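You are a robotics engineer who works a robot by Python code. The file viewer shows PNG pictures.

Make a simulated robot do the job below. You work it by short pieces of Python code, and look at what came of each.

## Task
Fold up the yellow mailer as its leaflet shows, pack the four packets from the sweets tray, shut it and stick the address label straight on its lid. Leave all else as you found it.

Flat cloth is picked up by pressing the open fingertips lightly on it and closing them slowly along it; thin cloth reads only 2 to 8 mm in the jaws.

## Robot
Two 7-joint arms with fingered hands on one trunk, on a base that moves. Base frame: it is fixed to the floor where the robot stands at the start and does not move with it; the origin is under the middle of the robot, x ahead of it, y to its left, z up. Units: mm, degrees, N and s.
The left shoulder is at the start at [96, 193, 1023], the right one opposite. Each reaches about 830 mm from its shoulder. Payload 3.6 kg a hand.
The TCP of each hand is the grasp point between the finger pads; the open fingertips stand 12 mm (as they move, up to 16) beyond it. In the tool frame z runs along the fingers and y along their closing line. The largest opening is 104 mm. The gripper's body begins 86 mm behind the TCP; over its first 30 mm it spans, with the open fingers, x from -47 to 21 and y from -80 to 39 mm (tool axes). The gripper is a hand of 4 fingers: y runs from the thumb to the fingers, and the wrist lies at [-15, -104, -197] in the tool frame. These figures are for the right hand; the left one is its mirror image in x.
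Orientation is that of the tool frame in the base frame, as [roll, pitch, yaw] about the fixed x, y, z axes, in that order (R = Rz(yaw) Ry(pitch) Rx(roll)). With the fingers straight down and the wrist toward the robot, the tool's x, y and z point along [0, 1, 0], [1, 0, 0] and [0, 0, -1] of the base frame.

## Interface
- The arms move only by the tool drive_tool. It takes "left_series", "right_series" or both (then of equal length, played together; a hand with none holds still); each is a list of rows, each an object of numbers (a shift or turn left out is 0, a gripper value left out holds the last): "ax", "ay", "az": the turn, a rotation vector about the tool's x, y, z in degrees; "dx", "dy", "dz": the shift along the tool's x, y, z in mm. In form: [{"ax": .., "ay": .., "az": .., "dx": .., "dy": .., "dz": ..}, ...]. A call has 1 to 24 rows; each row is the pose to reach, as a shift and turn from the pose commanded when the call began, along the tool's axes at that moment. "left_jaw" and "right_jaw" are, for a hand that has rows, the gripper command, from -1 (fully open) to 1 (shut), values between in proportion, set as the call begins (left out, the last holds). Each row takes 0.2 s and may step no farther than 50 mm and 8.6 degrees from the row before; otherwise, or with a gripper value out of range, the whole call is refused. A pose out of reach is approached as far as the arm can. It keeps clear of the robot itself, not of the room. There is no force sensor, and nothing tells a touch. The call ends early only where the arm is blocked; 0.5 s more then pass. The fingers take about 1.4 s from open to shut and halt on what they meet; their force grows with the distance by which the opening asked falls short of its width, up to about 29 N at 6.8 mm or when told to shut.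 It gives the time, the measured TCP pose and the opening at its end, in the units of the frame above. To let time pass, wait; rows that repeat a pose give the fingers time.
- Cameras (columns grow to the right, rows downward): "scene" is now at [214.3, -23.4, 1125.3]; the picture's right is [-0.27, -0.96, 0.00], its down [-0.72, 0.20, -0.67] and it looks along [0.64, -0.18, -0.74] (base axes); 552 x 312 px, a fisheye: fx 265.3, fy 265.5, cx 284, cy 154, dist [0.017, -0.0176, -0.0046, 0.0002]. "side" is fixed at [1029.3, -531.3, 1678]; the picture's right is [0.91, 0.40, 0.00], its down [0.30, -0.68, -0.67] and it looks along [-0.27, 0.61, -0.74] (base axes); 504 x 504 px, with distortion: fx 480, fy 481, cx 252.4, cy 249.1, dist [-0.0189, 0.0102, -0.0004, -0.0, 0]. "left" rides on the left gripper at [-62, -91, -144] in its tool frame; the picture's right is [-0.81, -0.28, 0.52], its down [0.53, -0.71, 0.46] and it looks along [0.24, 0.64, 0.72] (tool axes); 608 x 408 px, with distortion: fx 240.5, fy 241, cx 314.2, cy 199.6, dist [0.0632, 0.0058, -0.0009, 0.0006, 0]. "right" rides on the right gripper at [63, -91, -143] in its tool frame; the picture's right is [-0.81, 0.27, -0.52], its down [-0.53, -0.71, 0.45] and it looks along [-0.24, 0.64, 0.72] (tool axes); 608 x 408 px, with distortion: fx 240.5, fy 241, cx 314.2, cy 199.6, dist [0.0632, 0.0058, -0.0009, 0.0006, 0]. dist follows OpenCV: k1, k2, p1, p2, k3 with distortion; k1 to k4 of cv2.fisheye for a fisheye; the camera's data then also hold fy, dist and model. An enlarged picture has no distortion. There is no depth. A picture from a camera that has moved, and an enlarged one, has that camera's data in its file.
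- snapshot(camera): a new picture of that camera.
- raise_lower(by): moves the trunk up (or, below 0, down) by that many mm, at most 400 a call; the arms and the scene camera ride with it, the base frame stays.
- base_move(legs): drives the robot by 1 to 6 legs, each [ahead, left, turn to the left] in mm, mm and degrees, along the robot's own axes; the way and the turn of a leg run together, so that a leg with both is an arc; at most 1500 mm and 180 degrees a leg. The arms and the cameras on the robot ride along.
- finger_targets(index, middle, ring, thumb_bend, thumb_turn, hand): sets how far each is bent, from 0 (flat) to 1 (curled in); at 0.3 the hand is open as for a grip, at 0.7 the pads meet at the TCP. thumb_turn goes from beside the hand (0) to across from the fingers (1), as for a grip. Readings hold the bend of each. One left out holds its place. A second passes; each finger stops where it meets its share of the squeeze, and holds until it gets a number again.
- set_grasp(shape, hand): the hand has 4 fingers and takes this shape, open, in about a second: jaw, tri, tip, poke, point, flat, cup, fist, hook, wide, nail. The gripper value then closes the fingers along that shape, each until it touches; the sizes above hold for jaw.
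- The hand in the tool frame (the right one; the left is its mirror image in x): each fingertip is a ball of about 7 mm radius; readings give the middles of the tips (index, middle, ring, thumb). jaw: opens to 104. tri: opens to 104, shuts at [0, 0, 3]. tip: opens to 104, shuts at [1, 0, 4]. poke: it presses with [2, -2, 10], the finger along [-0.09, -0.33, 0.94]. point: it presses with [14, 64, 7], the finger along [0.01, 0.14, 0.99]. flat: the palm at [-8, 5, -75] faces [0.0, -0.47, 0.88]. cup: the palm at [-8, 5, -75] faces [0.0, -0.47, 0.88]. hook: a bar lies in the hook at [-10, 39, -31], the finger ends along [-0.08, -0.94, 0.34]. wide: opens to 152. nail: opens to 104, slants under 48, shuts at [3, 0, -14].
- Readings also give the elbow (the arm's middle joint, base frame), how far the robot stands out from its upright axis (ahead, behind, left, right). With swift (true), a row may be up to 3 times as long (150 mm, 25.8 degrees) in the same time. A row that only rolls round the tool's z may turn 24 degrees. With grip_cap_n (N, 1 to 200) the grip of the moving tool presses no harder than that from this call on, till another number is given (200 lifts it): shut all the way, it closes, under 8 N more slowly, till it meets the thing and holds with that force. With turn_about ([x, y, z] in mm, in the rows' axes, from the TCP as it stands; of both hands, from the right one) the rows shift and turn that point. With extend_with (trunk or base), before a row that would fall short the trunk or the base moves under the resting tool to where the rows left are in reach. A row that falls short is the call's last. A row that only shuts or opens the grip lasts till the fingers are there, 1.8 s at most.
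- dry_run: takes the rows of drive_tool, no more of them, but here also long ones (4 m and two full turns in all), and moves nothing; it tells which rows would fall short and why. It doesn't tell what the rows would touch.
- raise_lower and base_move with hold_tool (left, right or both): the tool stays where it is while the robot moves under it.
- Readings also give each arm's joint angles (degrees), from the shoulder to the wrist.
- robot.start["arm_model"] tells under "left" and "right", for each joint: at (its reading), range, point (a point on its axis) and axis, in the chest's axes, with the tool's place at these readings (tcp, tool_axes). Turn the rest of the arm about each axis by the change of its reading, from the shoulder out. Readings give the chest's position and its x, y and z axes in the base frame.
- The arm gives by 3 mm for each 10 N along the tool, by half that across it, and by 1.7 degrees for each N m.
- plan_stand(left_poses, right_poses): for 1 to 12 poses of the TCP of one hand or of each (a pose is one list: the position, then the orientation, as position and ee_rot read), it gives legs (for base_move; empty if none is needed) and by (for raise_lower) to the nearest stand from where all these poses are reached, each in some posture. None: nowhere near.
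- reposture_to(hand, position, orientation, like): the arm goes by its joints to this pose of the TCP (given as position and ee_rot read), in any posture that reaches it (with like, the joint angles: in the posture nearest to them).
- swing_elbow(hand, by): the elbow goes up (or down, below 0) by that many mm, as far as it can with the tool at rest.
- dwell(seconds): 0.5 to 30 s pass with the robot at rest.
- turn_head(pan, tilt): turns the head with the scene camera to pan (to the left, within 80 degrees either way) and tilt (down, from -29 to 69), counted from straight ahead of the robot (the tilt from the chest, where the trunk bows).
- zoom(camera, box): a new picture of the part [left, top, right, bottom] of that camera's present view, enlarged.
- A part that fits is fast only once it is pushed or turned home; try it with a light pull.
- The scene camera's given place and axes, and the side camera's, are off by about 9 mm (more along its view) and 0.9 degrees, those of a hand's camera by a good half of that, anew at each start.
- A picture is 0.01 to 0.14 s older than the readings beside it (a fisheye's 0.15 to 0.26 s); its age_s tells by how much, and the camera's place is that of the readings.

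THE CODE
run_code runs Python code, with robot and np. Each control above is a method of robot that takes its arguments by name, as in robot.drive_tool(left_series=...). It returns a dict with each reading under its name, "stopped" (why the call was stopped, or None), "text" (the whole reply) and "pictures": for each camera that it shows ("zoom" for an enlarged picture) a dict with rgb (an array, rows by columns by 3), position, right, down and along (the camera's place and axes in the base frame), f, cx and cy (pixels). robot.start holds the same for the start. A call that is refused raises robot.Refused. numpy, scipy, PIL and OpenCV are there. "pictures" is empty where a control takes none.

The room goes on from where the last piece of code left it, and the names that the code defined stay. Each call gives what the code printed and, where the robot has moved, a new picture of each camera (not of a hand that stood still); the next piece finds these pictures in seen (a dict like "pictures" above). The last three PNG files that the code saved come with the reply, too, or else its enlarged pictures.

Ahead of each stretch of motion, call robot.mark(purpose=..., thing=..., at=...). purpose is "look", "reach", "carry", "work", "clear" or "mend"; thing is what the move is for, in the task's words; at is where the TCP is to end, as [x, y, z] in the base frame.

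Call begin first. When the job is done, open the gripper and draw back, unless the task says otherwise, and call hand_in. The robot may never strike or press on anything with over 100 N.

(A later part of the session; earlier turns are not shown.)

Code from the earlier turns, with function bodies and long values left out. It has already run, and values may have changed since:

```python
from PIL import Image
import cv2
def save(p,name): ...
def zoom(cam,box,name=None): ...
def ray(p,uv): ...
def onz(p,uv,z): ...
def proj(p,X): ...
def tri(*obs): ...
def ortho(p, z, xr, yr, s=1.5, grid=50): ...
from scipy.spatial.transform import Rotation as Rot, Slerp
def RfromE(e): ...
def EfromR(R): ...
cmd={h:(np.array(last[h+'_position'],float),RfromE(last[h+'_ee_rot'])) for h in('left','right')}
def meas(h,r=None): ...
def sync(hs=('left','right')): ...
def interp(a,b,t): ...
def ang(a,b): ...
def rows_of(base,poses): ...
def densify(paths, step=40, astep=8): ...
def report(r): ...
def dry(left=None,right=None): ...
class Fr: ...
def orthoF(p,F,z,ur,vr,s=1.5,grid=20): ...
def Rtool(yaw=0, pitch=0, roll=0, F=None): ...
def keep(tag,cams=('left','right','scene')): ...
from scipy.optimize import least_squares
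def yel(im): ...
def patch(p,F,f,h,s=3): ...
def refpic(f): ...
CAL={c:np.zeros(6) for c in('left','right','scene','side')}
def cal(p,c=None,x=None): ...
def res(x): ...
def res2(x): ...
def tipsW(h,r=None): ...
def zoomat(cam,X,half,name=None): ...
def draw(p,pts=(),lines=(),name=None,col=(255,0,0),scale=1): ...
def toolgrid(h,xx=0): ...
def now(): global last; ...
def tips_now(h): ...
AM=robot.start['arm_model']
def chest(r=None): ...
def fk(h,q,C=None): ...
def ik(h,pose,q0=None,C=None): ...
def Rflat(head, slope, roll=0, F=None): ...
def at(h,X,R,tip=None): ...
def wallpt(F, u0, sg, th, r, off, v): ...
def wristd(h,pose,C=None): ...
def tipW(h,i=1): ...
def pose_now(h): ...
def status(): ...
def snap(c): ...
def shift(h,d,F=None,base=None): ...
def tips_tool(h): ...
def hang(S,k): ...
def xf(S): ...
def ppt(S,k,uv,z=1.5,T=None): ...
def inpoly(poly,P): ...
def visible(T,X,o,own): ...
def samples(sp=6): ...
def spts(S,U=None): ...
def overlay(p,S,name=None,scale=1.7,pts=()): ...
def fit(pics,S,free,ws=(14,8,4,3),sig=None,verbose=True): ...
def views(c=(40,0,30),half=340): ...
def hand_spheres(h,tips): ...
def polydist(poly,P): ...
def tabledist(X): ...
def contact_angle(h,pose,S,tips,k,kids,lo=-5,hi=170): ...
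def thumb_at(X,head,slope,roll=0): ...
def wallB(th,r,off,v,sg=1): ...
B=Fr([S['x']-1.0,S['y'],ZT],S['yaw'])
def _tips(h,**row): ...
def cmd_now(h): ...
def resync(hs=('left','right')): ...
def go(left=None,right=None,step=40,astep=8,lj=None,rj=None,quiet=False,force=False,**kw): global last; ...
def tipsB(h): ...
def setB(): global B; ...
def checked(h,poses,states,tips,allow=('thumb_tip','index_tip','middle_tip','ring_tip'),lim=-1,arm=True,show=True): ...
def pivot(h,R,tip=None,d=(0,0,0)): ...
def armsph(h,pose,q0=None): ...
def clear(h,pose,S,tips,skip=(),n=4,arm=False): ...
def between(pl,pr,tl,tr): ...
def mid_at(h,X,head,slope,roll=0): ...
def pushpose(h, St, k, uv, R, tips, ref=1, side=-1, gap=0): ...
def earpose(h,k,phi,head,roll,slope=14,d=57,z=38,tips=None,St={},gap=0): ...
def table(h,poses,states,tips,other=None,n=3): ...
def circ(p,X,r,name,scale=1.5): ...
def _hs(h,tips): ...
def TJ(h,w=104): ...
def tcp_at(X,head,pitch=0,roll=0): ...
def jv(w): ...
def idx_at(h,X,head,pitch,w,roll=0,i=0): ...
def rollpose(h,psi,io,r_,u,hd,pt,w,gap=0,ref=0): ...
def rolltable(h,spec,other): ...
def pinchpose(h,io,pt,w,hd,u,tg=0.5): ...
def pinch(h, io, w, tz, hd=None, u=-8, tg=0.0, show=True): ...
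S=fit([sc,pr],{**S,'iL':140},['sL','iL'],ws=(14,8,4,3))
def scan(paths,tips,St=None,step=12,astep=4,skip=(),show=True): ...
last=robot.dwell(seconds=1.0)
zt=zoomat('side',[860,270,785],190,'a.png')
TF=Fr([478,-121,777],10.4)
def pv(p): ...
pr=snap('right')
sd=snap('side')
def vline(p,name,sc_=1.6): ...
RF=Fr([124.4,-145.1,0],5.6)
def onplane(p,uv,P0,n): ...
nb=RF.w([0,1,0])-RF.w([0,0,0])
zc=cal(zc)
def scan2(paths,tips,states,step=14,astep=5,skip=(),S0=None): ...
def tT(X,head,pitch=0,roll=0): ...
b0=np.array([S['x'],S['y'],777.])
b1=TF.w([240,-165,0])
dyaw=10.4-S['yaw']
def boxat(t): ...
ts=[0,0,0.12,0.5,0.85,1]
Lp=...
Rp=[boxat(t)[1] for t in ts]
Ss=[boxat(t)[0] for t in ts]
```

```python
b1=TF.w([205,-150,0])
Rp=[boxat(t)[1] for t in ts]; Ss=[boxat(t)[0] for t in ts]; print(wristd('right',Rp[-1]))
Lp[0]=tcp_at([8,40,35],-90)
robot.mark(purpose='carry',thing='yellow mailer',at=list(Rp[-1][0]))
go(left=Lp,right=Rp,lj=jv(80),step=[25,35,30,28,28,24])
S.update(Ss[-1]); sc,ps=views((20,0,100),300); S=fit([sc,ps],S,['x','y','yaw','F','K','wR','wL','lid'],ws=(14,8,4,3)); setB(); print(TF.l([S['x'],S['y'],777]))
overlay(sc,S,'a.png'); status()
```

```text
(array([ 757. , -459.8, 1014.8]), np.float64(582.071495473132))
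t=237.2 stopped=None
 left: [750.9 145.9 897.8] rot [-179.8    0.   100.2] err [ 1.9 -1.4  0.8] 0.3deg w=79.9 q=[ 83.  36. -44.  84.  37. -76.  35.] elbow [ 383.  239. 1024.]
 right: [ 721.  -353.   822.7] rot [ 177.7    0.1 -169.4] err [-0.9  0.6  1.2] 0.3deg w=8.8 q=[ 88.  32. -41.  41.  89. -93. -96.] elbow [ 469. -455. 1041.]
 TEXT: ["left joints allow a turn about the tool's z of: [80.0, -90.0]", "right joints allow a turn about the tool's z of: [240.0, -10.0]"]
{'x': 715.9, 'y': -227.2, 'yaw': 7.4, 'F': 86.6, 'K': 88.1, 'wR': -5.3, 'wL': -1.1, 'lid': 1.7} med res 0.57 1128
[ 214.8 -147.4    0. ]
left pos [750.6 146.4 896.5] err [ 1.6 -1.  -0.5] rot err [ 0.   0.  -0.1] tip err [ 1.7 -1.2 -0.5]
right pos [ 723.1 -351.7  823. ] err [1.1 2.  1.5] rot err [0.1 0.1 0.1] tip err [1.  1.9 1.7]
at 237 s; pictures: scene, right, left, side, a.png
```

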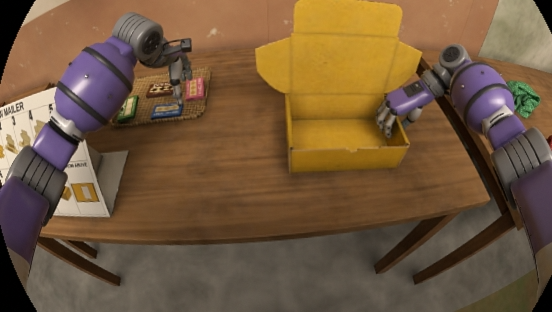

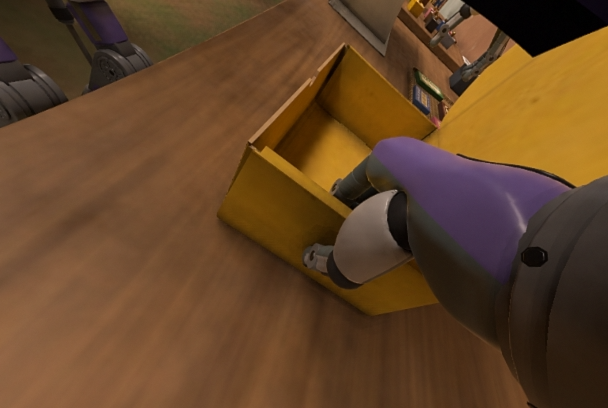

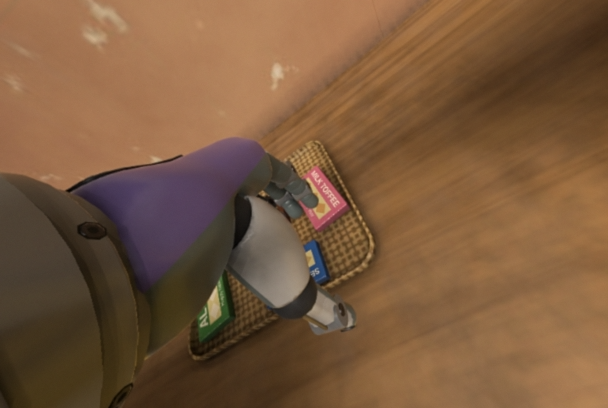

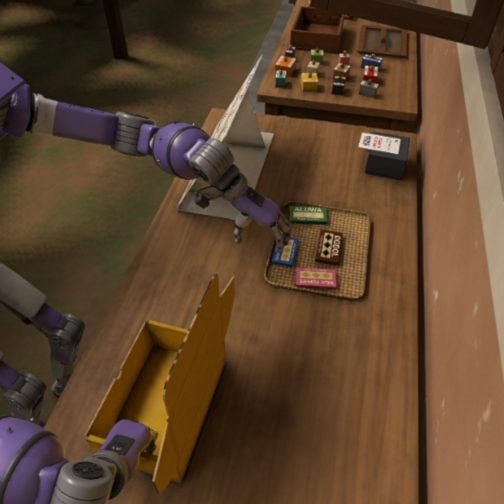

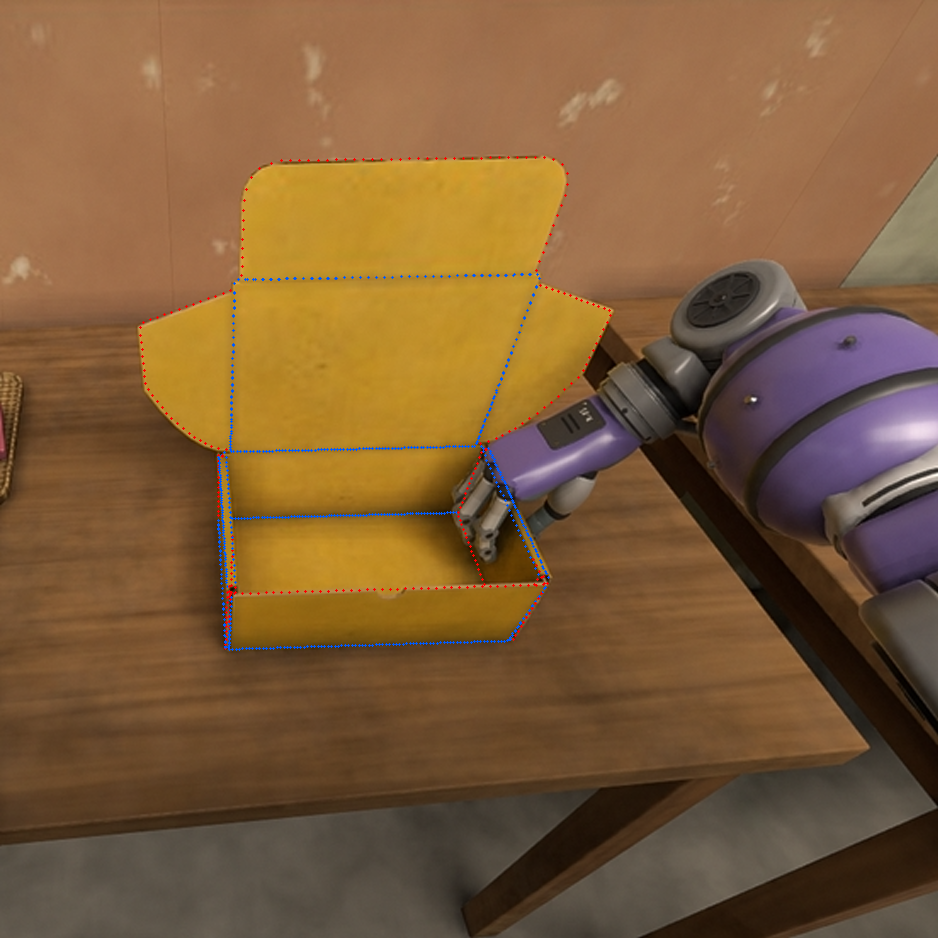

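```python
def leg_to(Xw,head):
    x,y,hd=last['robot x, y, heading']; d=np.array(Xw[:2])-[x,y]; t=head-hd; a=np.radians(hd+t/2); k=1 if abs(t)<1e-3 else np.radians(t)/2/np.sin(np.radians(t)/2)
    return [float(k*(d[0]*np.cos(a)+d[1]*np.sin(a))),float(k*(-d[0]*np.sin(a)+d[1]*np.cos(a))),float(t)]
leg=leg_to(TF.w([-130,-160,0]),10.4); print(leg,TF.w([-130,-160,0]))
robot.mark(purpose='reach',thing='packets on the sweets tray',at=list(cmd['left'][0]))
last=robot.base_move(legs=[leg],hold_tool='both'); print(last['text'])
```

```text
[230.38044508458282, -190.8044552217979, 4.800000000000001] [ 379.  -301.8  777. ]
time: 244.0
left_position: [757.3, 145.8, 896.4]
left_ee_rot: [-179.8, -0.2, 100.8]
left_gripper_width: 79.9
left_shape: jaw
left_bend: [0.39, 0.39, 0.39, 0.4, 0.99]
left_fingertips: [[-6.6, 47.4, 4.0], [10.5, 46.9, 4.1], [28.3, 47.2, -0.3], [0.6, -48.3, 3.7]]
left_joint angles: [46.0, 93.9, -33.4, 120.9, 59.3, -44.6, 43.7]
left_elbow: [382.0, 207.3, 1174.6]
right_position: [729.7, -353.3, 822.9]
right_ee_rot: [178.0, 0.2, -168.9]
right_gripper_width: 9.3
right_shape: jaw
right_bend: [0.68, 0.69, 0.7, 0.67, 1.0]
right_fingertips: [[6.9, 10.6, 3.0], [-10.8, 11.1, 1.5], [-26.1, 10.7, -3.3], [1.2, -8.4, 1.1]]
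right_joint angles: [50.0, 55.3, -41.0, 127.9, 79.6, -67.3, -39.8]
right_elbow: [623.9, -707.7, 990.0]
trunk travel left (down, up): [-396.0, 140.0]
robot x, y, heading: [379.6, -309.2, 10.5]
stands out: [524.0, 260.0, 571.0, 514.0]
chest position: [433.5, -297.3, 1171.5]
chest axes: [[0.8635, 0.1596, -0.4784], [-0.1818, 0.9833, 0.0], [0.4705, 0.0869, 0.8781]]
head pan, tilt: [0.1, 52.0]
at 244 s; pictures: scene, right, left, side
```

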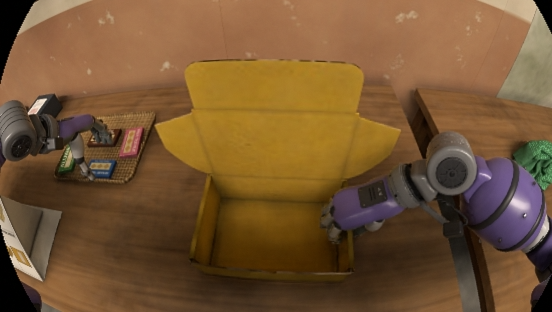

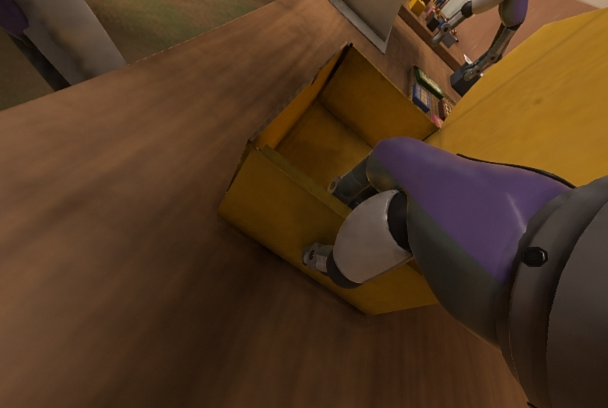

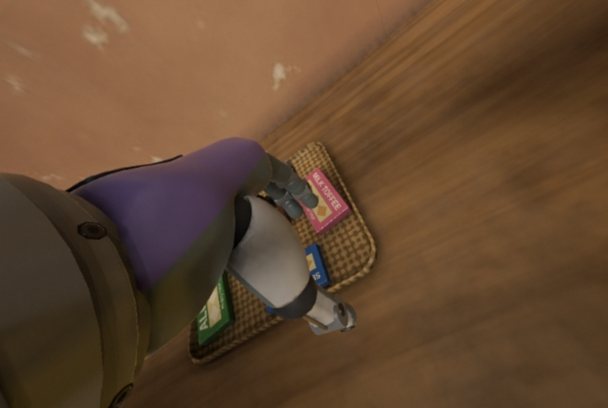

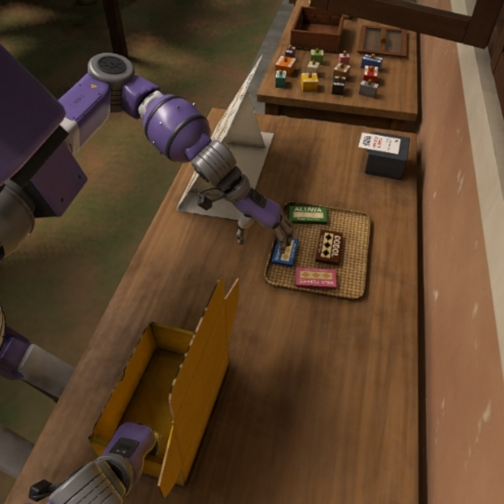

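```python
resync(); status()
sc,ps=views((20,0,100),300); S=fit([sc,ps],{**S,'x':S['x']+6},['x','y','yaw','F','K','wR','wL','lid'],ws=(14,8,4,3)); setB(); print(TF.l([S['x'],S['y'],777]),tipsB('right'))
Xt=TF.w([450,330,15])
z1=zoomat('scene',Xt,190,'a.png'); z2=zoomat('side',Xt,190,'b.png'); z3=zoom('left',[170,130,400,370],'c.png'); z3['cam']='left'; z3=cal(z3)
```

```text
left pos [754.8 146.  896.6] err [-1.3 -0.1 -0.9] rot err [0.1 0.1 0. ] tip err [-1.3 -0.1 -0.9]
right pos [ 730.9 -353.6  822.7] err [-0.5  0.4  0.2] rot err [0.  0.2 0.1] tip err [-0.6  0.3  0.3]
{'x': 724.0, 'y': -227.7, 'yaw': 7.3, 'F': 87.0, 'K': 88.3, 'wR': -4.5, 'wL': -0.9, 'lid': 0.6} med res 0.54 1069
[ 222.7 -149.3    0. ] [[ -17.3 -114.7   43.3]
 [   0.9 -114.    44.2]
 [  16.1 -113.9   49.2]
 [  -9.7 -133.8   44.2]]
at 244 s; pictures: scene, side, a.png, b.png, c.png
```

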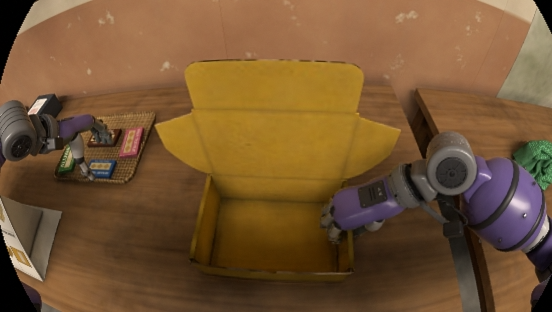

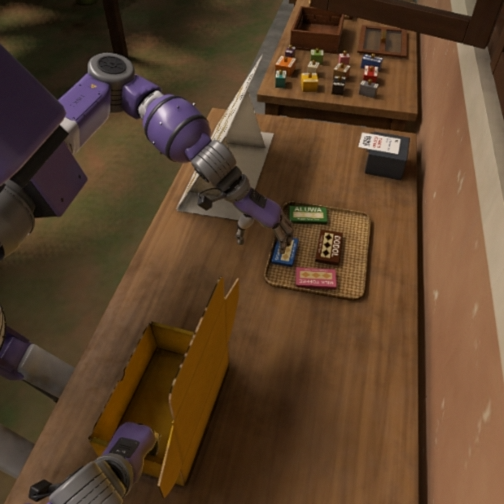

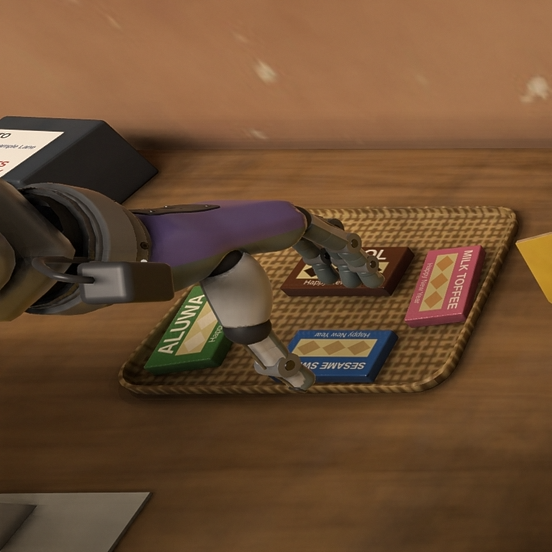

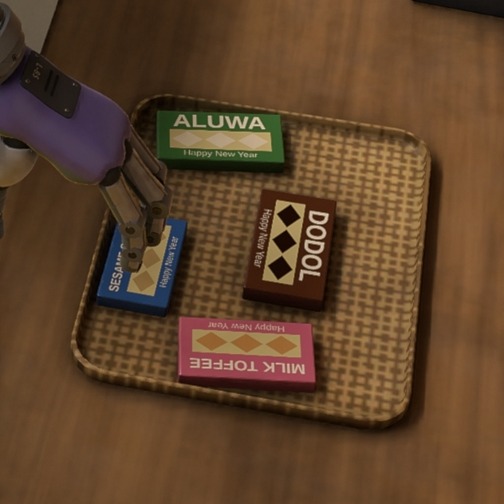

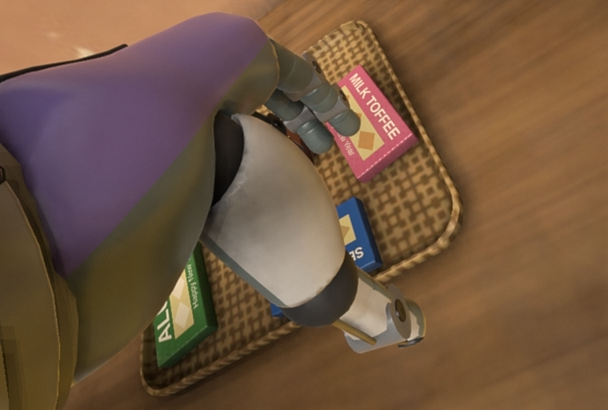

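```python
def box_pts(q):
    a,b,yaw,L,W,zt=q[:6]; F=Fr(TF.w([a,b,0]),10.4+yaw)
    return F.w(np.array([[sx*L/2,sy*W/2,z] for z in(zt,4.0) for sx,sy in((-1,1),(1,1),(1,-1),(-1,-1))]))
# corner order: near-left, far-left, far-right, near-right (top 0..3, bottom 4..7)
obs=dict(
 pink=[(zt,0,(188,298)),(zt,1,(323,305)),(zt,2,(325,364)),(zt,3,(186,356)),(z1,0,(404,319)),(z1,1,(426,251)),(z1,2,(479,246)),(z1,3,(462,314)),(z1,7,(464,322)),(z1,6,(482,254)),(z3,0,(358,177)),(z3,2,(360,64)),(z3,3,(413,137)),(z3,7,(417,144))],
 blue=[(zt,0,(129,192)),(zt,1,(196,201)),(zt,2,(174,287)),(zt,3,(106,279)),(zt,6,(175,297)),(zt,7,(108,289)),(z1,1,(298,330)),(z1,2,(392,331)),(z1,3,(369,377)),(z1,7,(374,382)),(z1,6,(398,339)),(z3,2,(355,196)),(z3,3,(377,259))],
 brown=[(zt,0,(271,171)),(zt,1,(346,180)),(zt,2,(331,280)),(zt,3,(251,271)),(zt,6,(331,290)),(zt,7,(251,281)),(z1,0,(281,288)),(z1,2,(408,246)),(z1,3,(386,288)),(z1,7,(391,295)),(z1,6,(414,255)),(z1,4,(287,295))],
 green=[(zt,0,(167,92)),(zt,1,(290,96)),(zt,2,(293,143)),(zt,3,(165,139)),(zt,6,(294,154)),(zt,7,(167,150)),(z1,0,(144,368)),(z1,3,(210,360)),(z1,7,(219,366)),(z3,0,(158,367)),(z3,3,(209,324))])
init=dict(pink=[460,229,9,96,54,22],blue=[373,298,3.5,50,89,22],brown=[478,338,4,58,104,22],green=[409,441,10.7,99,54,22]); PK={}
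for nm in obs:
    so=least_squares(lambda q:np.concatenate([proj(p,box_pts(q)[i])-uv for p,i,uv in obs[nm]]),init[nm],loss='soft_l1'); PK[nm]=so.x; print(nm,np.round(so.x,1),np.round(abs(so.fun).mean(),1))
def lines_of(q):
    P=box_pts(q); return [[P[0],P[1],P[2],P[3],P[0]],[P[4],P[5],P[6],P[7],P[4]]]
L=sum([lines_of(q) for q in PK.values()],[])
draw(z1,lines=L,name='a.png',col=(0,255,255),scale=1.7); draw(zt,lines=L,name='b.png',col=(0,255,255),scale=1.7); 
for u1,u2 in(((517,212),(415,405)),((120,380),(155,75)),((440,378),(80,345))): 
    X,e=tri((z1,u1),(zt,u2)); print(TF.l(X),e)
```

```text
pink [458.3 237.8   9.6  97.5  53.   12.2] 1.9
blue [370.9 309.3  -0.2  51.7  93.6   9.1] 1.7
brown [477.7 346.3   0.9  58.4 105.7  13.6] 1.4
green [407.3 451.8  10.4 103.2  56.8  13. ] 1.4
[577.2 207.6  -1.2] [1.0, 1.0]
[341.2 490.    9.2] [2.1, 2.1]
[340.7 194.5  13.2] [1.2, 1.2]
at 244 s; pictures: a.png, b.png
```

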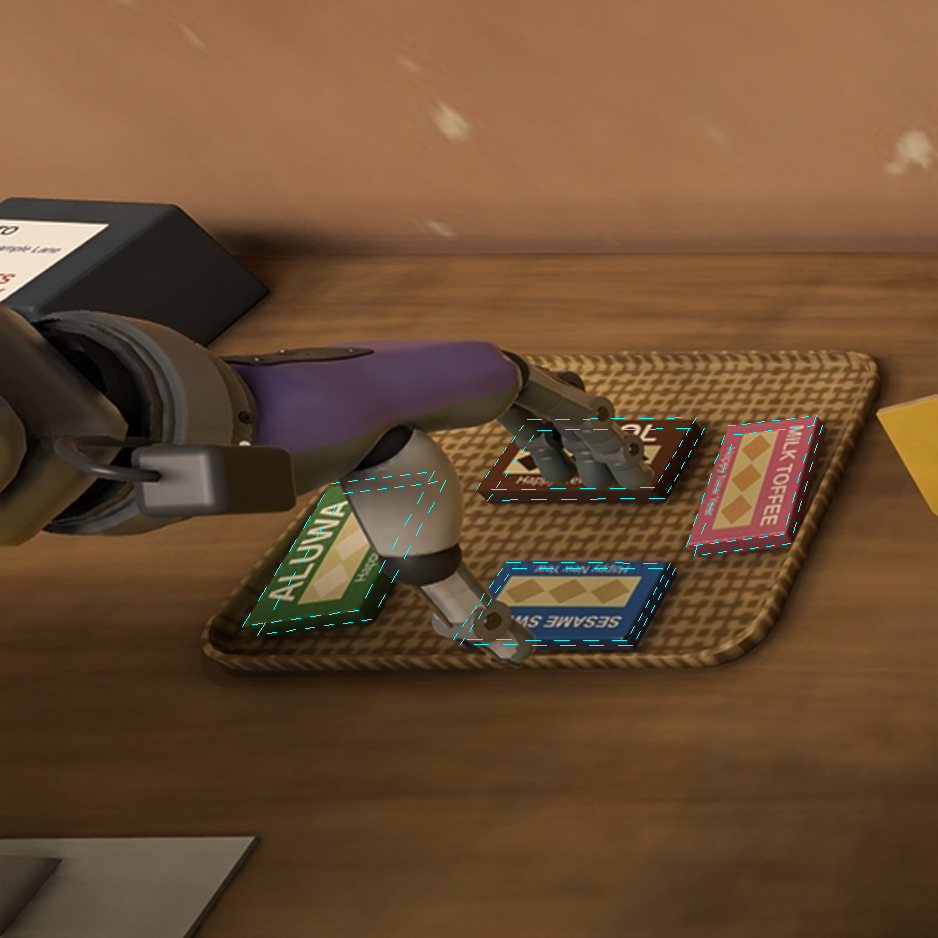

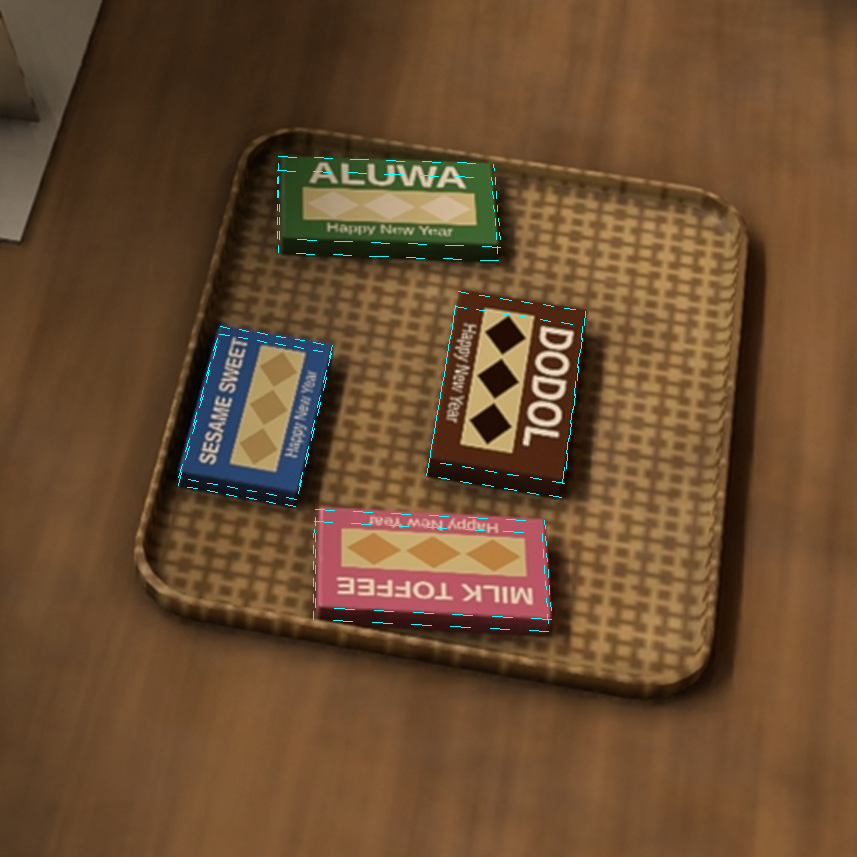

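```python
for nm in obs:
    def f(x,nm=nm):
        q=np.r_[x[:5],15.5]; off={id(zt):(0,0),id(z1):x[5:7],id(z3):x[7:9]}
        return np.r_[np.concatenate([proj(p,box_pts(q)[i])-uv+off[id(p)] for p,i,uv in obs[nm]]),x[5:]*0.4]
    so=least_squares(f,np.r_[init[nm][:5],0,0,0,0],loss='soft_l1'); PK[nm]=np.r_[so.x[:5],15.5]; print(nm,np.round(so.x,1),np.round(abs(so.fun).mean(),1))
tests=dict(brown=tT([478,339,20],1),pink=tT([458,230,17],9.6),blue=tT([373,305,17],90),green=tT([407,449,20],100),boxR=tcp_at([0,-52,20],0),boxL=tcp_at([0,48,20],0),boxL90=tcp_at([0,48,20],-90))
for k,p in tests.items():
    q,e=ik('left',p); print(k,np.round(q),round(e,1),round(wristd('left',p)[1]),np.round(TF.l(fk('left',q)[2][3])),clear('left',p,S,TJ('left',85),arm=True,n=4))
    print('   ',robot.dry_run(left_series=rows_of(cmd['left'],[shift_ for shift_ in [(p[0]+[0,0,100],p[1]),p]]))['text'].split('\n')[0])
```

```text
pink [459.5 235.9   8.8  96.5  52.7  -1.6   3.6   3.9   4.3] 1.1
blue [371.7 305.8   0.5  51.1  89.9  -0.1   5.    4.3   6.7] 1.0
brown [478.2 346.2   0.6  57.9 105.4   0.6   2.6   0.    0. ] 0.9
green [408.4 450.1  10.5 100.9  55.6  -0.8   4.1   0.9   6.2] 0.8
brown [ 74.  53. -38.  52.  71. -48. -15.] 0.1 566 [100. 267. 259.] [(6.4, 'table', 'middle_tip'), (36.8, 'leaflet', 'forearm'), (222.7, 'wL', 'forearm'), (258.3, 'F', 'upper')]
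    every row is in reach
pink [ 66.  57. -44.  83.  46. -53.  33.] 0.0 488 [ 70. 280. 250.] [(3.4, 'table', 'middle_tip'), (82.7, 'leaflet', 'forearm'), (102.2, 'wL', 'cam'), (173.9, 'lid', 'cam')]
    every row is in reach
blue [  65.   54.  -41.   85.   26. -100.  106.] 0.0 482 [ 77. 268. 236.] [(3.4, 'table', 'middle_tip'), (96.9, 'leaflet', 'upper'), (123.1, 'wL', 'wrist'), (195.9, 'lid', 'wrist')]
    every row is in reach
green [ 86.  46. -48.  35.  26. -79.  90.] 0.1 590 [148. 236. 275.] [(6.4, 'table', 'middle_tip'), (73.5, 'leaflet', 'forearm'), (199.3, 'wL', 'forearm'), (243.6, 'sL', 'upper')]
    every row is in reach
boxR [  54.   16.  -72.  127.   -6. -107.   68.] 0.0 320 [ 81.  86. 110.] [(3.4, 'base', 'middle_tip'), (6.4, 'table', 'middle_tip'), (13.5, 'K', 'middle'), (21.5, 'F', 'thumb_tip')]
    left hand would fall short: row 1, 2 (row 1: joint 4 at its end (1 is at the shoulder); short by 234.0 mm and 2.0 degrees; another posture of the arm reaches the last pose; with extend_with the robot looks for a place from which the rows are in reach)
boxL [ 48.  35. -62. 138.   0. -98.  65.] 0.0 269 [ 43. 185. 134.] [(3.4, 'base', 'middle_tip'), (6.4, 'table', 'middle_tip'), (13.5, 'K', 'middle'), (21.5, 'F', 'thumb_tip')]
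    left hand would fall short: row 1, 2 (row 1: joint 4 at its end (1 is at the shoulder); short by 162.0 mm and 1.0 degrees; another posture of the arm reaches the last pose; with extend_with the robot looks for a place from which the rows are in reach)
boxL90 [ 64.  48. -59. 121.  75. -64. -36.] 0.0 348 [ 85. 242. 208.] [(3.4, 'base', 'middle_tip'), (6.4, 'table', 'middle_tip'), (11.2, 'eFL', 'thumb_tip'), (11.6, 'iL', 'thumb_tip')]
    every row is in reach
at 244 s; pictures: scene, side
```

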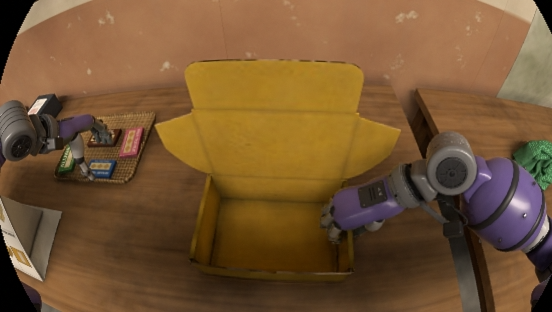

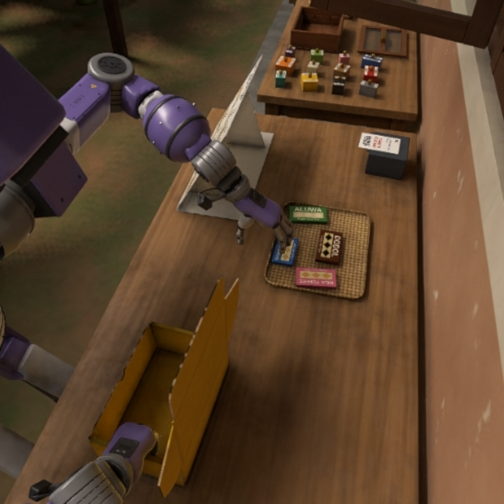

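```python
for v,w in((54,72),(58,72),(62,72),(-36,108),(-40,108),(-44,108)):
    p=tcp_at([-4,v,20],-90); print(v,w,clear('left',p,S,TJ('left',w),skip=('base','table'),arm=False,n=4))
```

```text
54 72 [(10.9, 'eFL', 'thumb_tip'), (12.1, 'iL', 'thumb_tip'), (14.4, 'pL', 'thumb'), (16.4, 'eKL', 'thumb_tip')]
58 72 [(6.9, 'eFL', 'thumb_tip'), (8.1, 'iL', 'thumb_tip'), (10.5, 'pL', 'thumb'), (12.7, 'eKL', 'thumb_tip')]
62 72 [(3.0, 'eFL', 'thumb_tip'), (4.1, 'iL', 'thumb_tip'), (6.6, 'pL', 'thumb'), (9.2, 'eKL', 'thumb_tip')]
-36 108 [(9.4, 'iR', 'middle'), (12.9, 'eKR', 'middle'), (16.0, 'sR', 'middle'), (16.7, 'eFR', 'middle')]
-40 108 [(5.4, 'iR', 'middle'), (8.9, 'eKR', 'middle'), (12.0, 'sR', 'middle'), (13.4, 'eFR', 'middle')]
-44 108 [(1.4, 'iR', 'middle'), (4.9, 'eKR', 'middle'), (8.0, 'sR', 'middle'), (9.6, 'eFR', 'index_tip')]
at 244 s; pictures: none, as the robot has not moved
```

```python
r0=B.l(cmd['right'][0]); print(r0)
Rp=[(cmd['right'][0]+[0,0,1],cmd['right'][1]),(cmd['right'][0]+[0,0,18],cmd['right'][1]),(cmd['right'][0]+[0,0,66],cmd['right'][1]),tcp_at([-30,-205,135],80,10)]
a0=cmd['left']; hov=tT([478,341,52],0.6)
Lp=[interp(a0,tT([400,280,115],0),0.15),tT([400,280,115],0),tT([468,335,85],0.6),hov]
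print(scan2({'left':Lp,'right':Rp},{'left':TJ('left',84),'right':TJ('right',50)},[{}]*4))
robot.mark(purpose='reach',thing='brown packet (dodol)',at=list(hov[0]))
go(left=Lp,right=Rp,lj=jv(86),rj=jv(50),step=[10,32,32,30]); status()
z3=zoomat('left',TF.w([460,340,15]),95,'c.png'); z2=zoomat('side',Xt,190,'b.png')
L=sum([lines_of(q) for q in PK.values()],[]); draw(z3,lines=L,name='c.png',col=(0,255,255),scale=1.6)
zz=zoomat('scene',B.w([0,0,40]),170,'a.png')
```

```text
[  -8.8 -126.2   45.5]
0 l [333. 223. 120.] [(88.3, 'leaflet', 'forearm'), (105.9, 'table', 'middle_tip'), (137.4, 'wL', 'cam'), (190.0, 'lid', 'cam')] 363
0 r [ 207. -275.   46.] [(16.7, 'iR', 'index_tip'), (18.3, 'pR', 'index'), (20.2, 'eFR', 'index_tip'), (21.9, 'sR', 'thumb')] 317
   between (396.8, 'cam', 'middle')
1 l [400. 280. 115.] [(33.0, 'leaflet', 'forearm'), (101.3, 'table', 'middle_tip'), (140.0, 'wL', 'cam'), (197.1, 'lid', 'cam')] 450
1 r [ 207. -275.   64.] [(16.7, 'iR', 'index_tip'), (18.8, 'pR', 'index'), (20.2, 'eFR', 'index_tip'), (21.9, 'sR', 'thumb')] 310
   between (408.1, 'cam', 'middle')
2 l [468. 335.  85.] [(17.5, 'leaflet', 'forearm'), (71.3, 'table', 'middle_tip'), (175.4, 'wL', 'cam'), (243.2, 'lid', 'cam')] 541
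2 r [ 207. -275.  112.] [(16.7, 'iR', 'index_tip'), (16.7, 'pR', 'index_tip'), (20.2, 'eFR', 'index_tip'), (21.9, 'sR', 'thumb')] 293
   between (458.7, 'cam', 'middle')
3 l [478. 341.  52.] [(19.8, 'leaflet', 'forearm'), (38.3, 'table', 'middle_tip'), (222.6, 'wL', 'cam'), (264.2, 'sL', 'upper')] 559
3 r [ 182. -352.  135.] [(19.0, 'iR', 'middle_tip'), (19.0, 'pR', 'middle_tip'), (20.7, 'sR', 'middle_tip'), (26.2, 'eFR', 'index_tip')] 269
   between (511.0, 'cam', 'middle')
{'left': 17.5, 'right': 16.7}
t=246.8 stopped=None
 left: [887.4 300.2 830.3] rot [-180.    -0.1  101.1] err [ 0.8 -0.5  1.3] 0.1deg w=85.6 q=[ 74.  55. -32.  56.  68. -54. -13.] elbow [ 524.  164. 1040.]
 right: [ 717.5 -435.7  911.4] rot [169.8   0.  177.5] err [-2.9 -0.9 -0.6] 0.3deg w=49.6 q=[ 35. 100. -30. 139. 122. -31. -59.] elbow [ 563. -785. 1203.]
 TEXT: ["left joints allow a turn about the tool's z of: [20.0, -100.0]", "right joints allow a turn about the tool's z of: [10.0, -180.0]"]
left pos [886.5 300.5 828.7] err [-0.1 -0.2 -0.3] rot err [0.1 0.  0.2] tip err [-0.1  0.  -0.3]
right pos [ 718.1 -436.5  910.7] err [-2.3 -1.6 -1.3] rot err [ 0.2  0.3 -0. ] tip err [-2.1 -1.8 -1.1]
at 247 s; pictures: scene, right, left, side, b.png, c.png, a.png
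```

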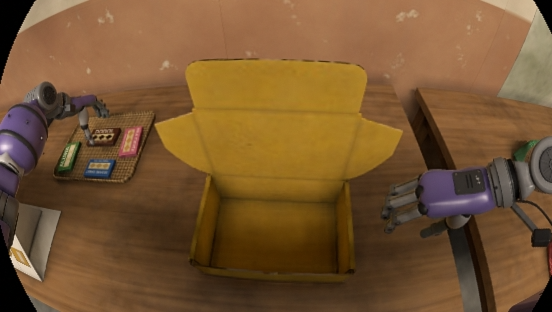

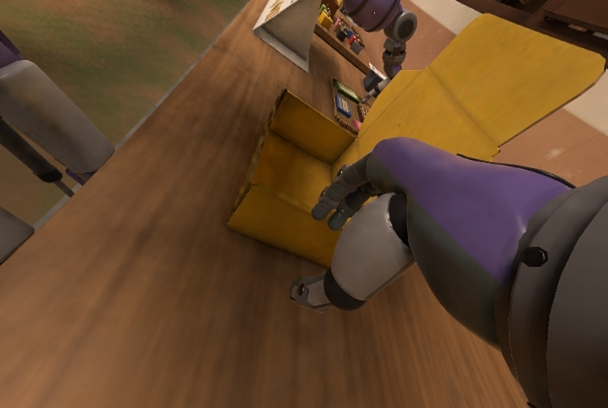

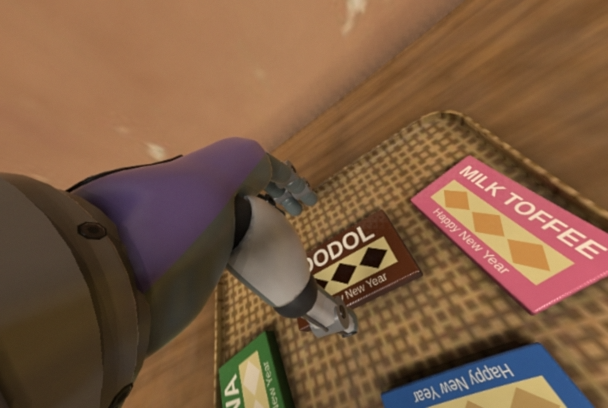

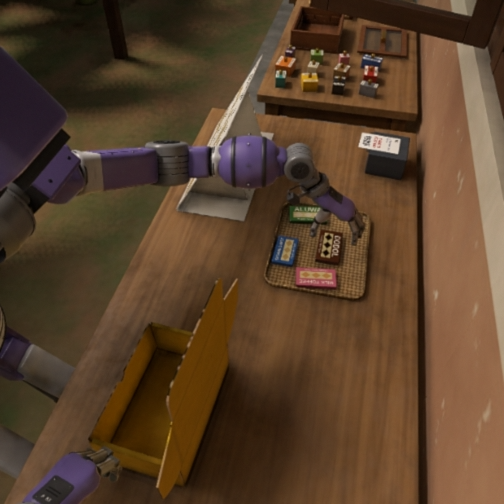

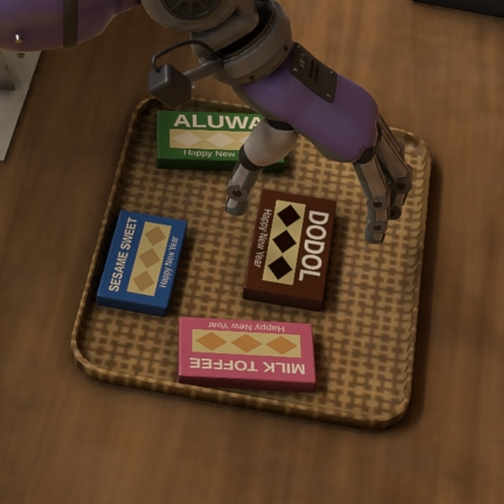

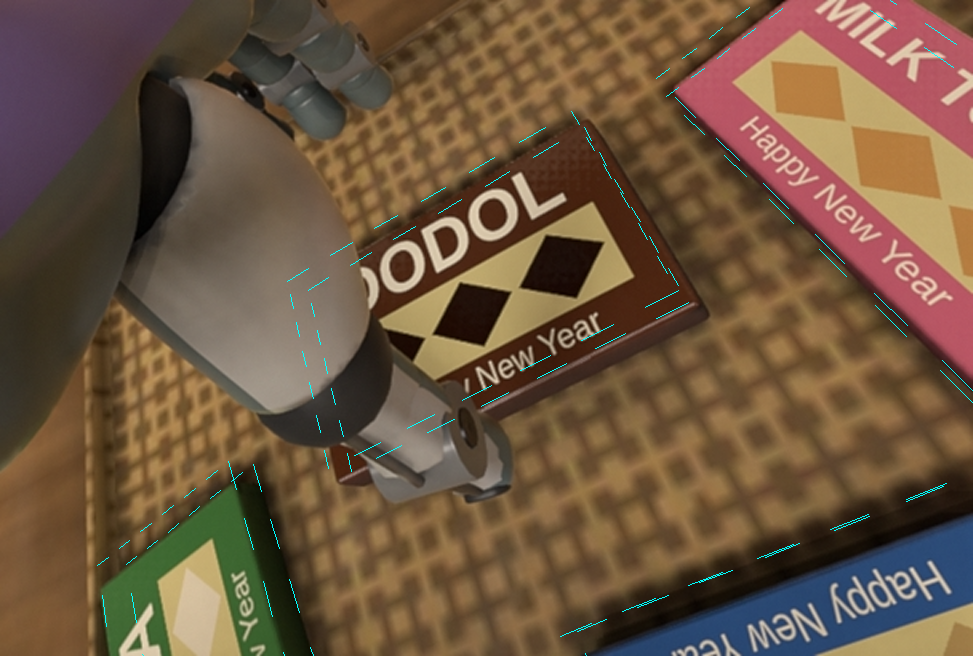

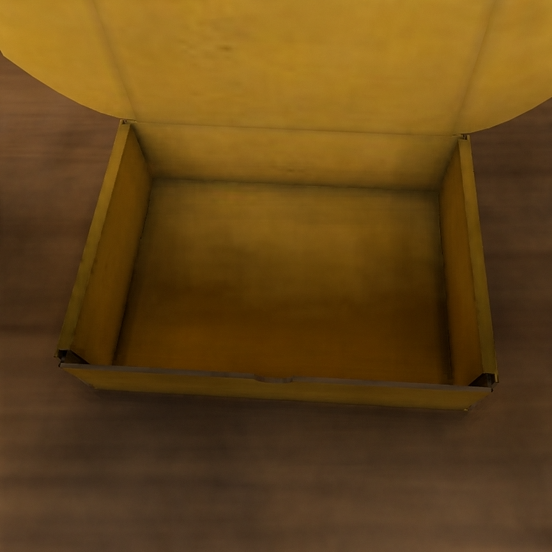

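```python
pl=snap('left')
o2=dict(brown=[(z3,2,(590/1.6,120/1.6)),(z3,3,(700/1.6,303/1.6)),(z3,0,(339/1.6,483/1.6))],
 pink=[(pl,1,(412,199)),(pl,2,(470,155)),(pl,0,(531,311))],blue=[(pl,2,(541,343)),(pl,1,(381,395))],green=[(z3,2,(238/1.6,487/1.6)),(z3,1,(103/1.6,583/1.6))])
for nm in o2:
    for p,i,uv in o2[nm]:
        u0=[o[2] for o in obs[nm] if o[0] is zt and o[1]==i][0]; X,e=tri((p,uv),(zt,u0)); print(nm,i,TF.l(X),e,'on 16:',TF.l(onz(p,uv,793)),TF.l(onz(zt,u0,793)))
print('bottom',TF.l(tri((z3,(709/1.6,316/1.6)),(zt,(251,281)))[0]))
print(TF.l(tips_tool('left')@pose_now('left')[1].T+pose_now('left')[0]))
draw(z2,pts=tips_tool('left')@pose_now('left')[1].T+pose_now('left')[0],name='b.png',scale=1.7);draw(z3,pts=tips_tool('left')@pose_now('left')[1].T+pose_now('left')[0],name='c.png',scale=1.5);
```

```text
brown 2 [504.5 292.   16.6] [3.1, 3.1] on 16: [501.7 290.5  16. ] [506.9 295.4  16. ]
brown 3 [447.1 290.9  14.5] [1.8, 1.8] on 16: [444.8 290.2  16. ] [448.7 290.6  16. ]
brown 0 [447.6 402.4   8.3] [2.2, 2.2] on 16: [443.7 395.8  16. ] [449.3 396.9  16. ]
pink 1 [500.9 267.7  15.4] [3.8, 3.8] on 16: [496.7 266.2  16. ] [503.9 270.2  16. ]
pink 2 [508.8 214.7  16. ] [3.0, 3.0] on 16: [505.6 213.9  16. ] [511.3 216.7  16. ]
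pink 0 [406.1 252.9  17.2] [1.9, 1.9] on 16: [404.3 252.5  16. ] [408.  254.3  16. ]
blue 2 [394.  259.4  19.1] [2.5, 2.5] on 16: [391.5 258.8  16. ] [396.3 262.3  16. ]
blue 1 [394.9 348.3  18.8] [3.1, 3.1] on 16: [391.8 348.9  16. ] [397.8 351.5  16. ]
green 2 [460.8 442.5   2.8] [2.5, 2.5] on 16: [454.7 429.2  16. ] [462.1 431.9  16. ]
green 1 [452.6 503.8  -1.2] [0.8, 0.8] on 16: [447.3 483.8  16. ] [452.9 485.8  16. ]
bottom [447.5 291.4   2.5]
[[528.1 335.1  47.7]
 [528.2 352.4  47.7]
 [527.3 369.8  51.7]
 [427.4 340.1  48.7]]
at 247 s; pictures: scene, side, b.png, c.png
```

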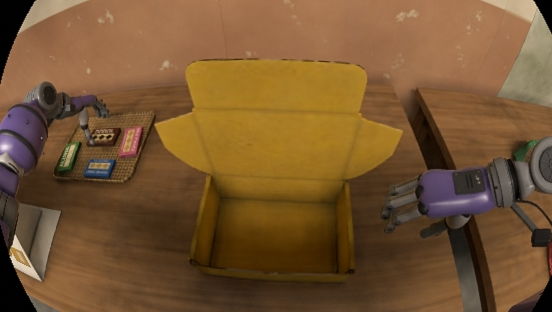

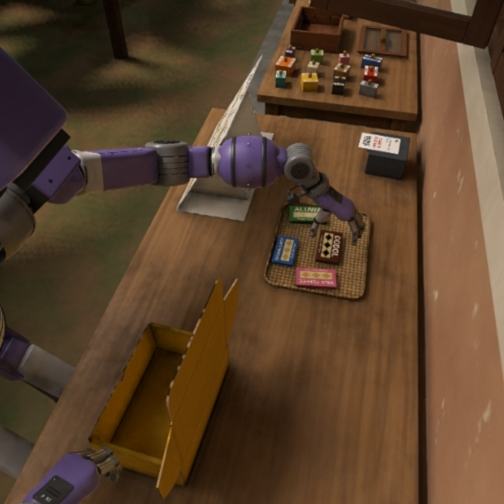

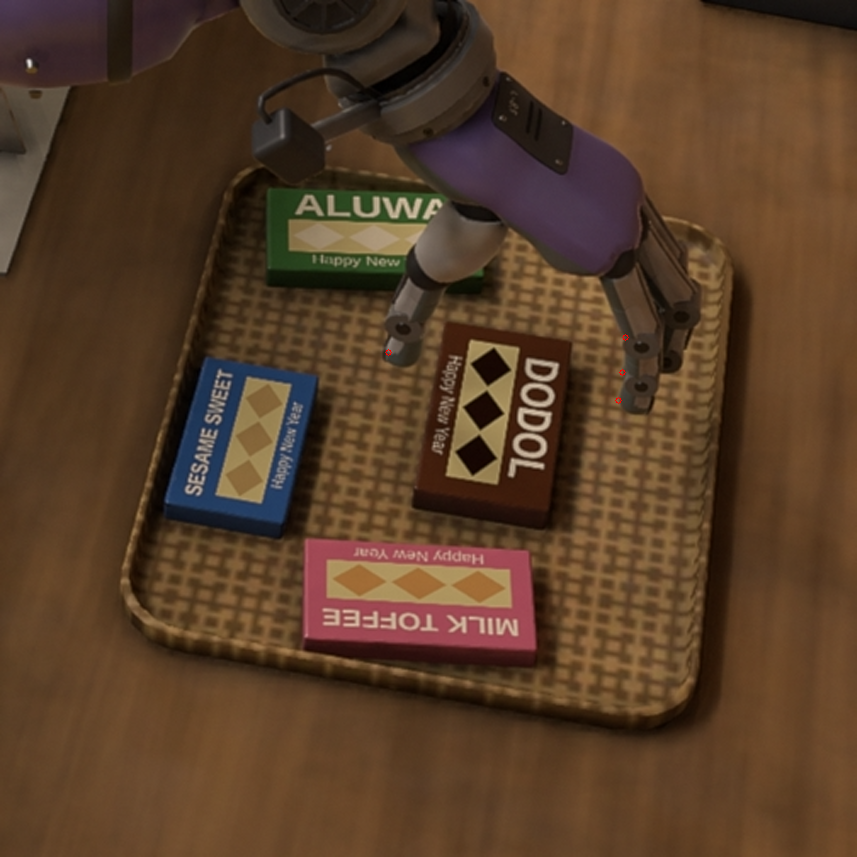

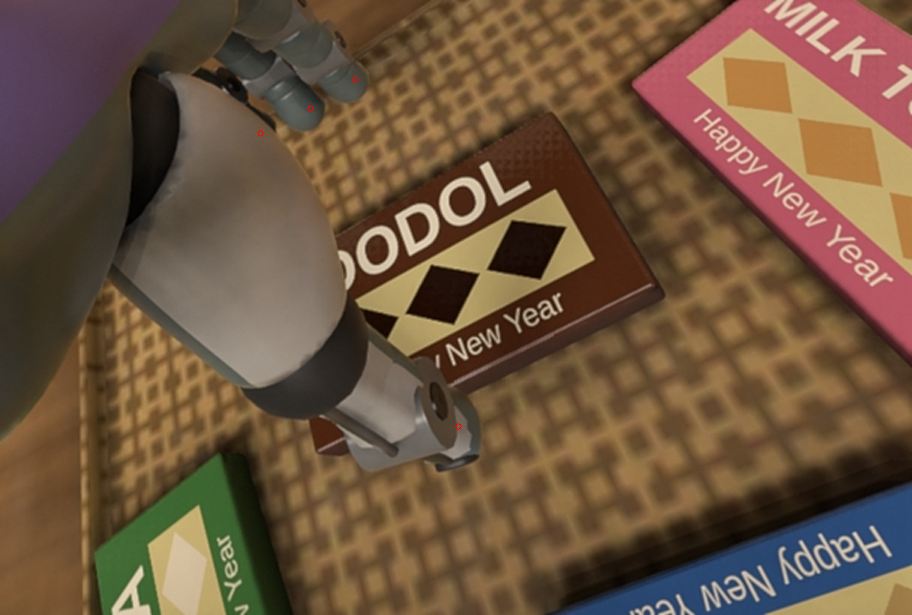

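```python
print(CAL); print(tips_tool('left'))
raw=zoom('left',[240,140,380,360]); raw['cam']='left'
P_,R_=pose_now('left'); X=tips_tool('left')@R_.T+P_
im=draw(raw,pts=X,scale=1.6); c_=cal(raw)
for x in X: cv2.circle(im,tuple(int(v) for v in proj(c_,x)*1.6),4,(0,255,0),1)
Image.fromarray(im).save('c.png')
```

```text
{'left': array([-7. , -2.3, -0.6, -0.6,  0.3, -0.1]), 'right': array([ 2.5, -1.5, -2.3, -0.1, -0.5, -0.1]), 'scene': array([ 1.1,  7.9, -0.2,  0.2,  0.1,  0.1]), 'side': array([  1.7,  -2.8, -14.6,   0.3,   0.4,   0.1])}
[[ -6.4  50.1   4. ]
 [ 10.9  50.4   4. ]
 [ 28.3  49.7   0. ]
 [ -0.  -50.5   3. ]]
at 247 s; pictures: scene, side, c.png
```

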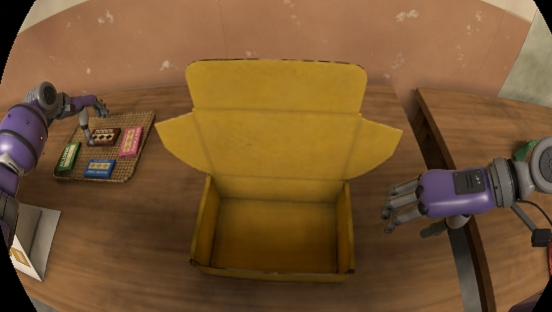

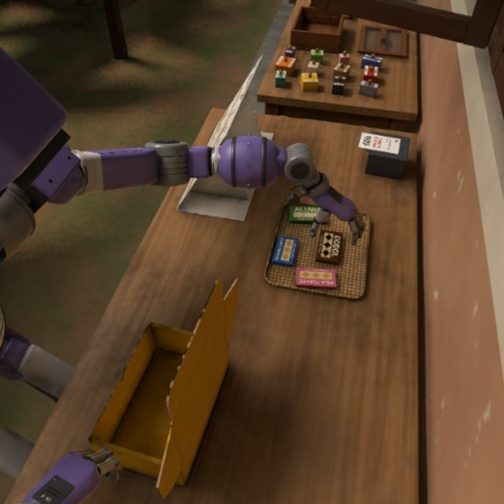

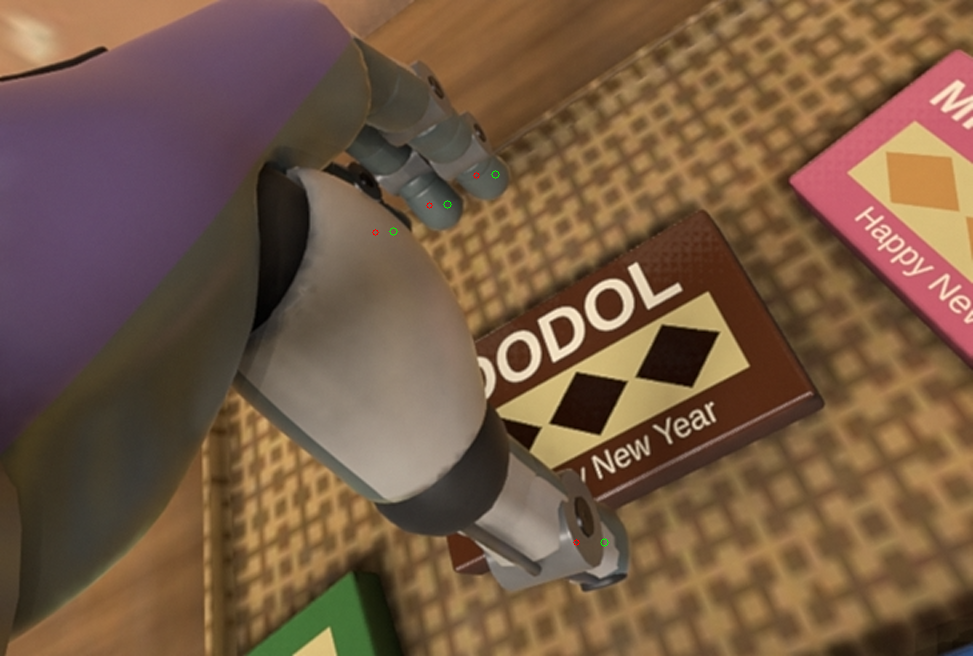

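```python
for nm in PK: PK[nm][0]-=4.5; PK[nm][1]-=3
g=tT([474,338,17.5],0.8)
robot.mark(purpose='reach',thing='brown packet (dodol)',at=list(g[0]))
go(left=[tT([474.5,338.5,30],0.8),g],lj=jv(78),step=[22,13],quiet=True); status()
go(left=[g],lj=1,grip_cap_n=10); print(TF.l(tips_now('left')))
robot.mark(purpose='carry',thing='brown packet (dodol)',at=list(B.w([-4,58,17])))
go(left=[tT([473,337,26],0.8),tT([468,332,58],0.8)],step=[9,20])
save(zoom('left',[240,140,420,380]),'c.png'); zoomat('side',TF.w([460,340,40]),130,'b.png');
```

```text
left pos [883.1 298.9 795.3] err [-0.   1.9  0.8] rot err [ 0.1 -0.1 -0.1] tip err [-0.   1.7  1. ]
right pos [ 716.5 -436.1  910.7] err [-3.9 -1.3 -1.3] rot err [0.1 0.4 0.1] tip err [-3.9 -1.3 -1.2]
t=249.2 stopped=None
 left: [885.  297.3 794.8] rot [-180.     0.   101.1] err [1.8 0.3 0.3] 0.1deg w=56.4 q=[ 71.  53. -32.  54.  68. -50. -15.] elbow [ 524.  159. 1027.]
 right: [ 718.  -436.6  910.4] rot [169.8  -0.1 177.4] err [-2.4 -1.8 -1.6] 0.2deg w=49.6 q=[ 35. 100. -30. 139. 122. -32. -59.] elbow [ 563. -784. 1201.]
 TEXT: ["left joints allow a turn about the tool's z of: [20.0, -100.0]"]
[[508.4 332.7  13. ]
 [507.4 349.1  13. ]
 [506.5 366.6  17. ]
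 [436.1 337.8  15. ]]
t=250.2 stopped=None
 left: [879.5 290.6 834.1] rot [-179.9   -0.1  101.2] err [ 1.1  0.6 -0.9] 0.1deg w=52.6 q=[ 70.  57. -31.  63.  67. -55.  -9.] elbow [ 506.  173. 1038.]
 right: [ 718.  -436.5  910.5] rot [169.8  -0.1 177.4] err [-2.4 -1.7 -1.5] 0.2deg w=49.6 q=[ 35. 100. -30. 139. 122. -32. -59.] elbow [ 563. -784. 1201.]
 TEXT: ["left joints allow a turn about the tool's z of: [30.0, -110.0]"]
at 250 s; pictures: scene, left, side, c.png, b.png
```

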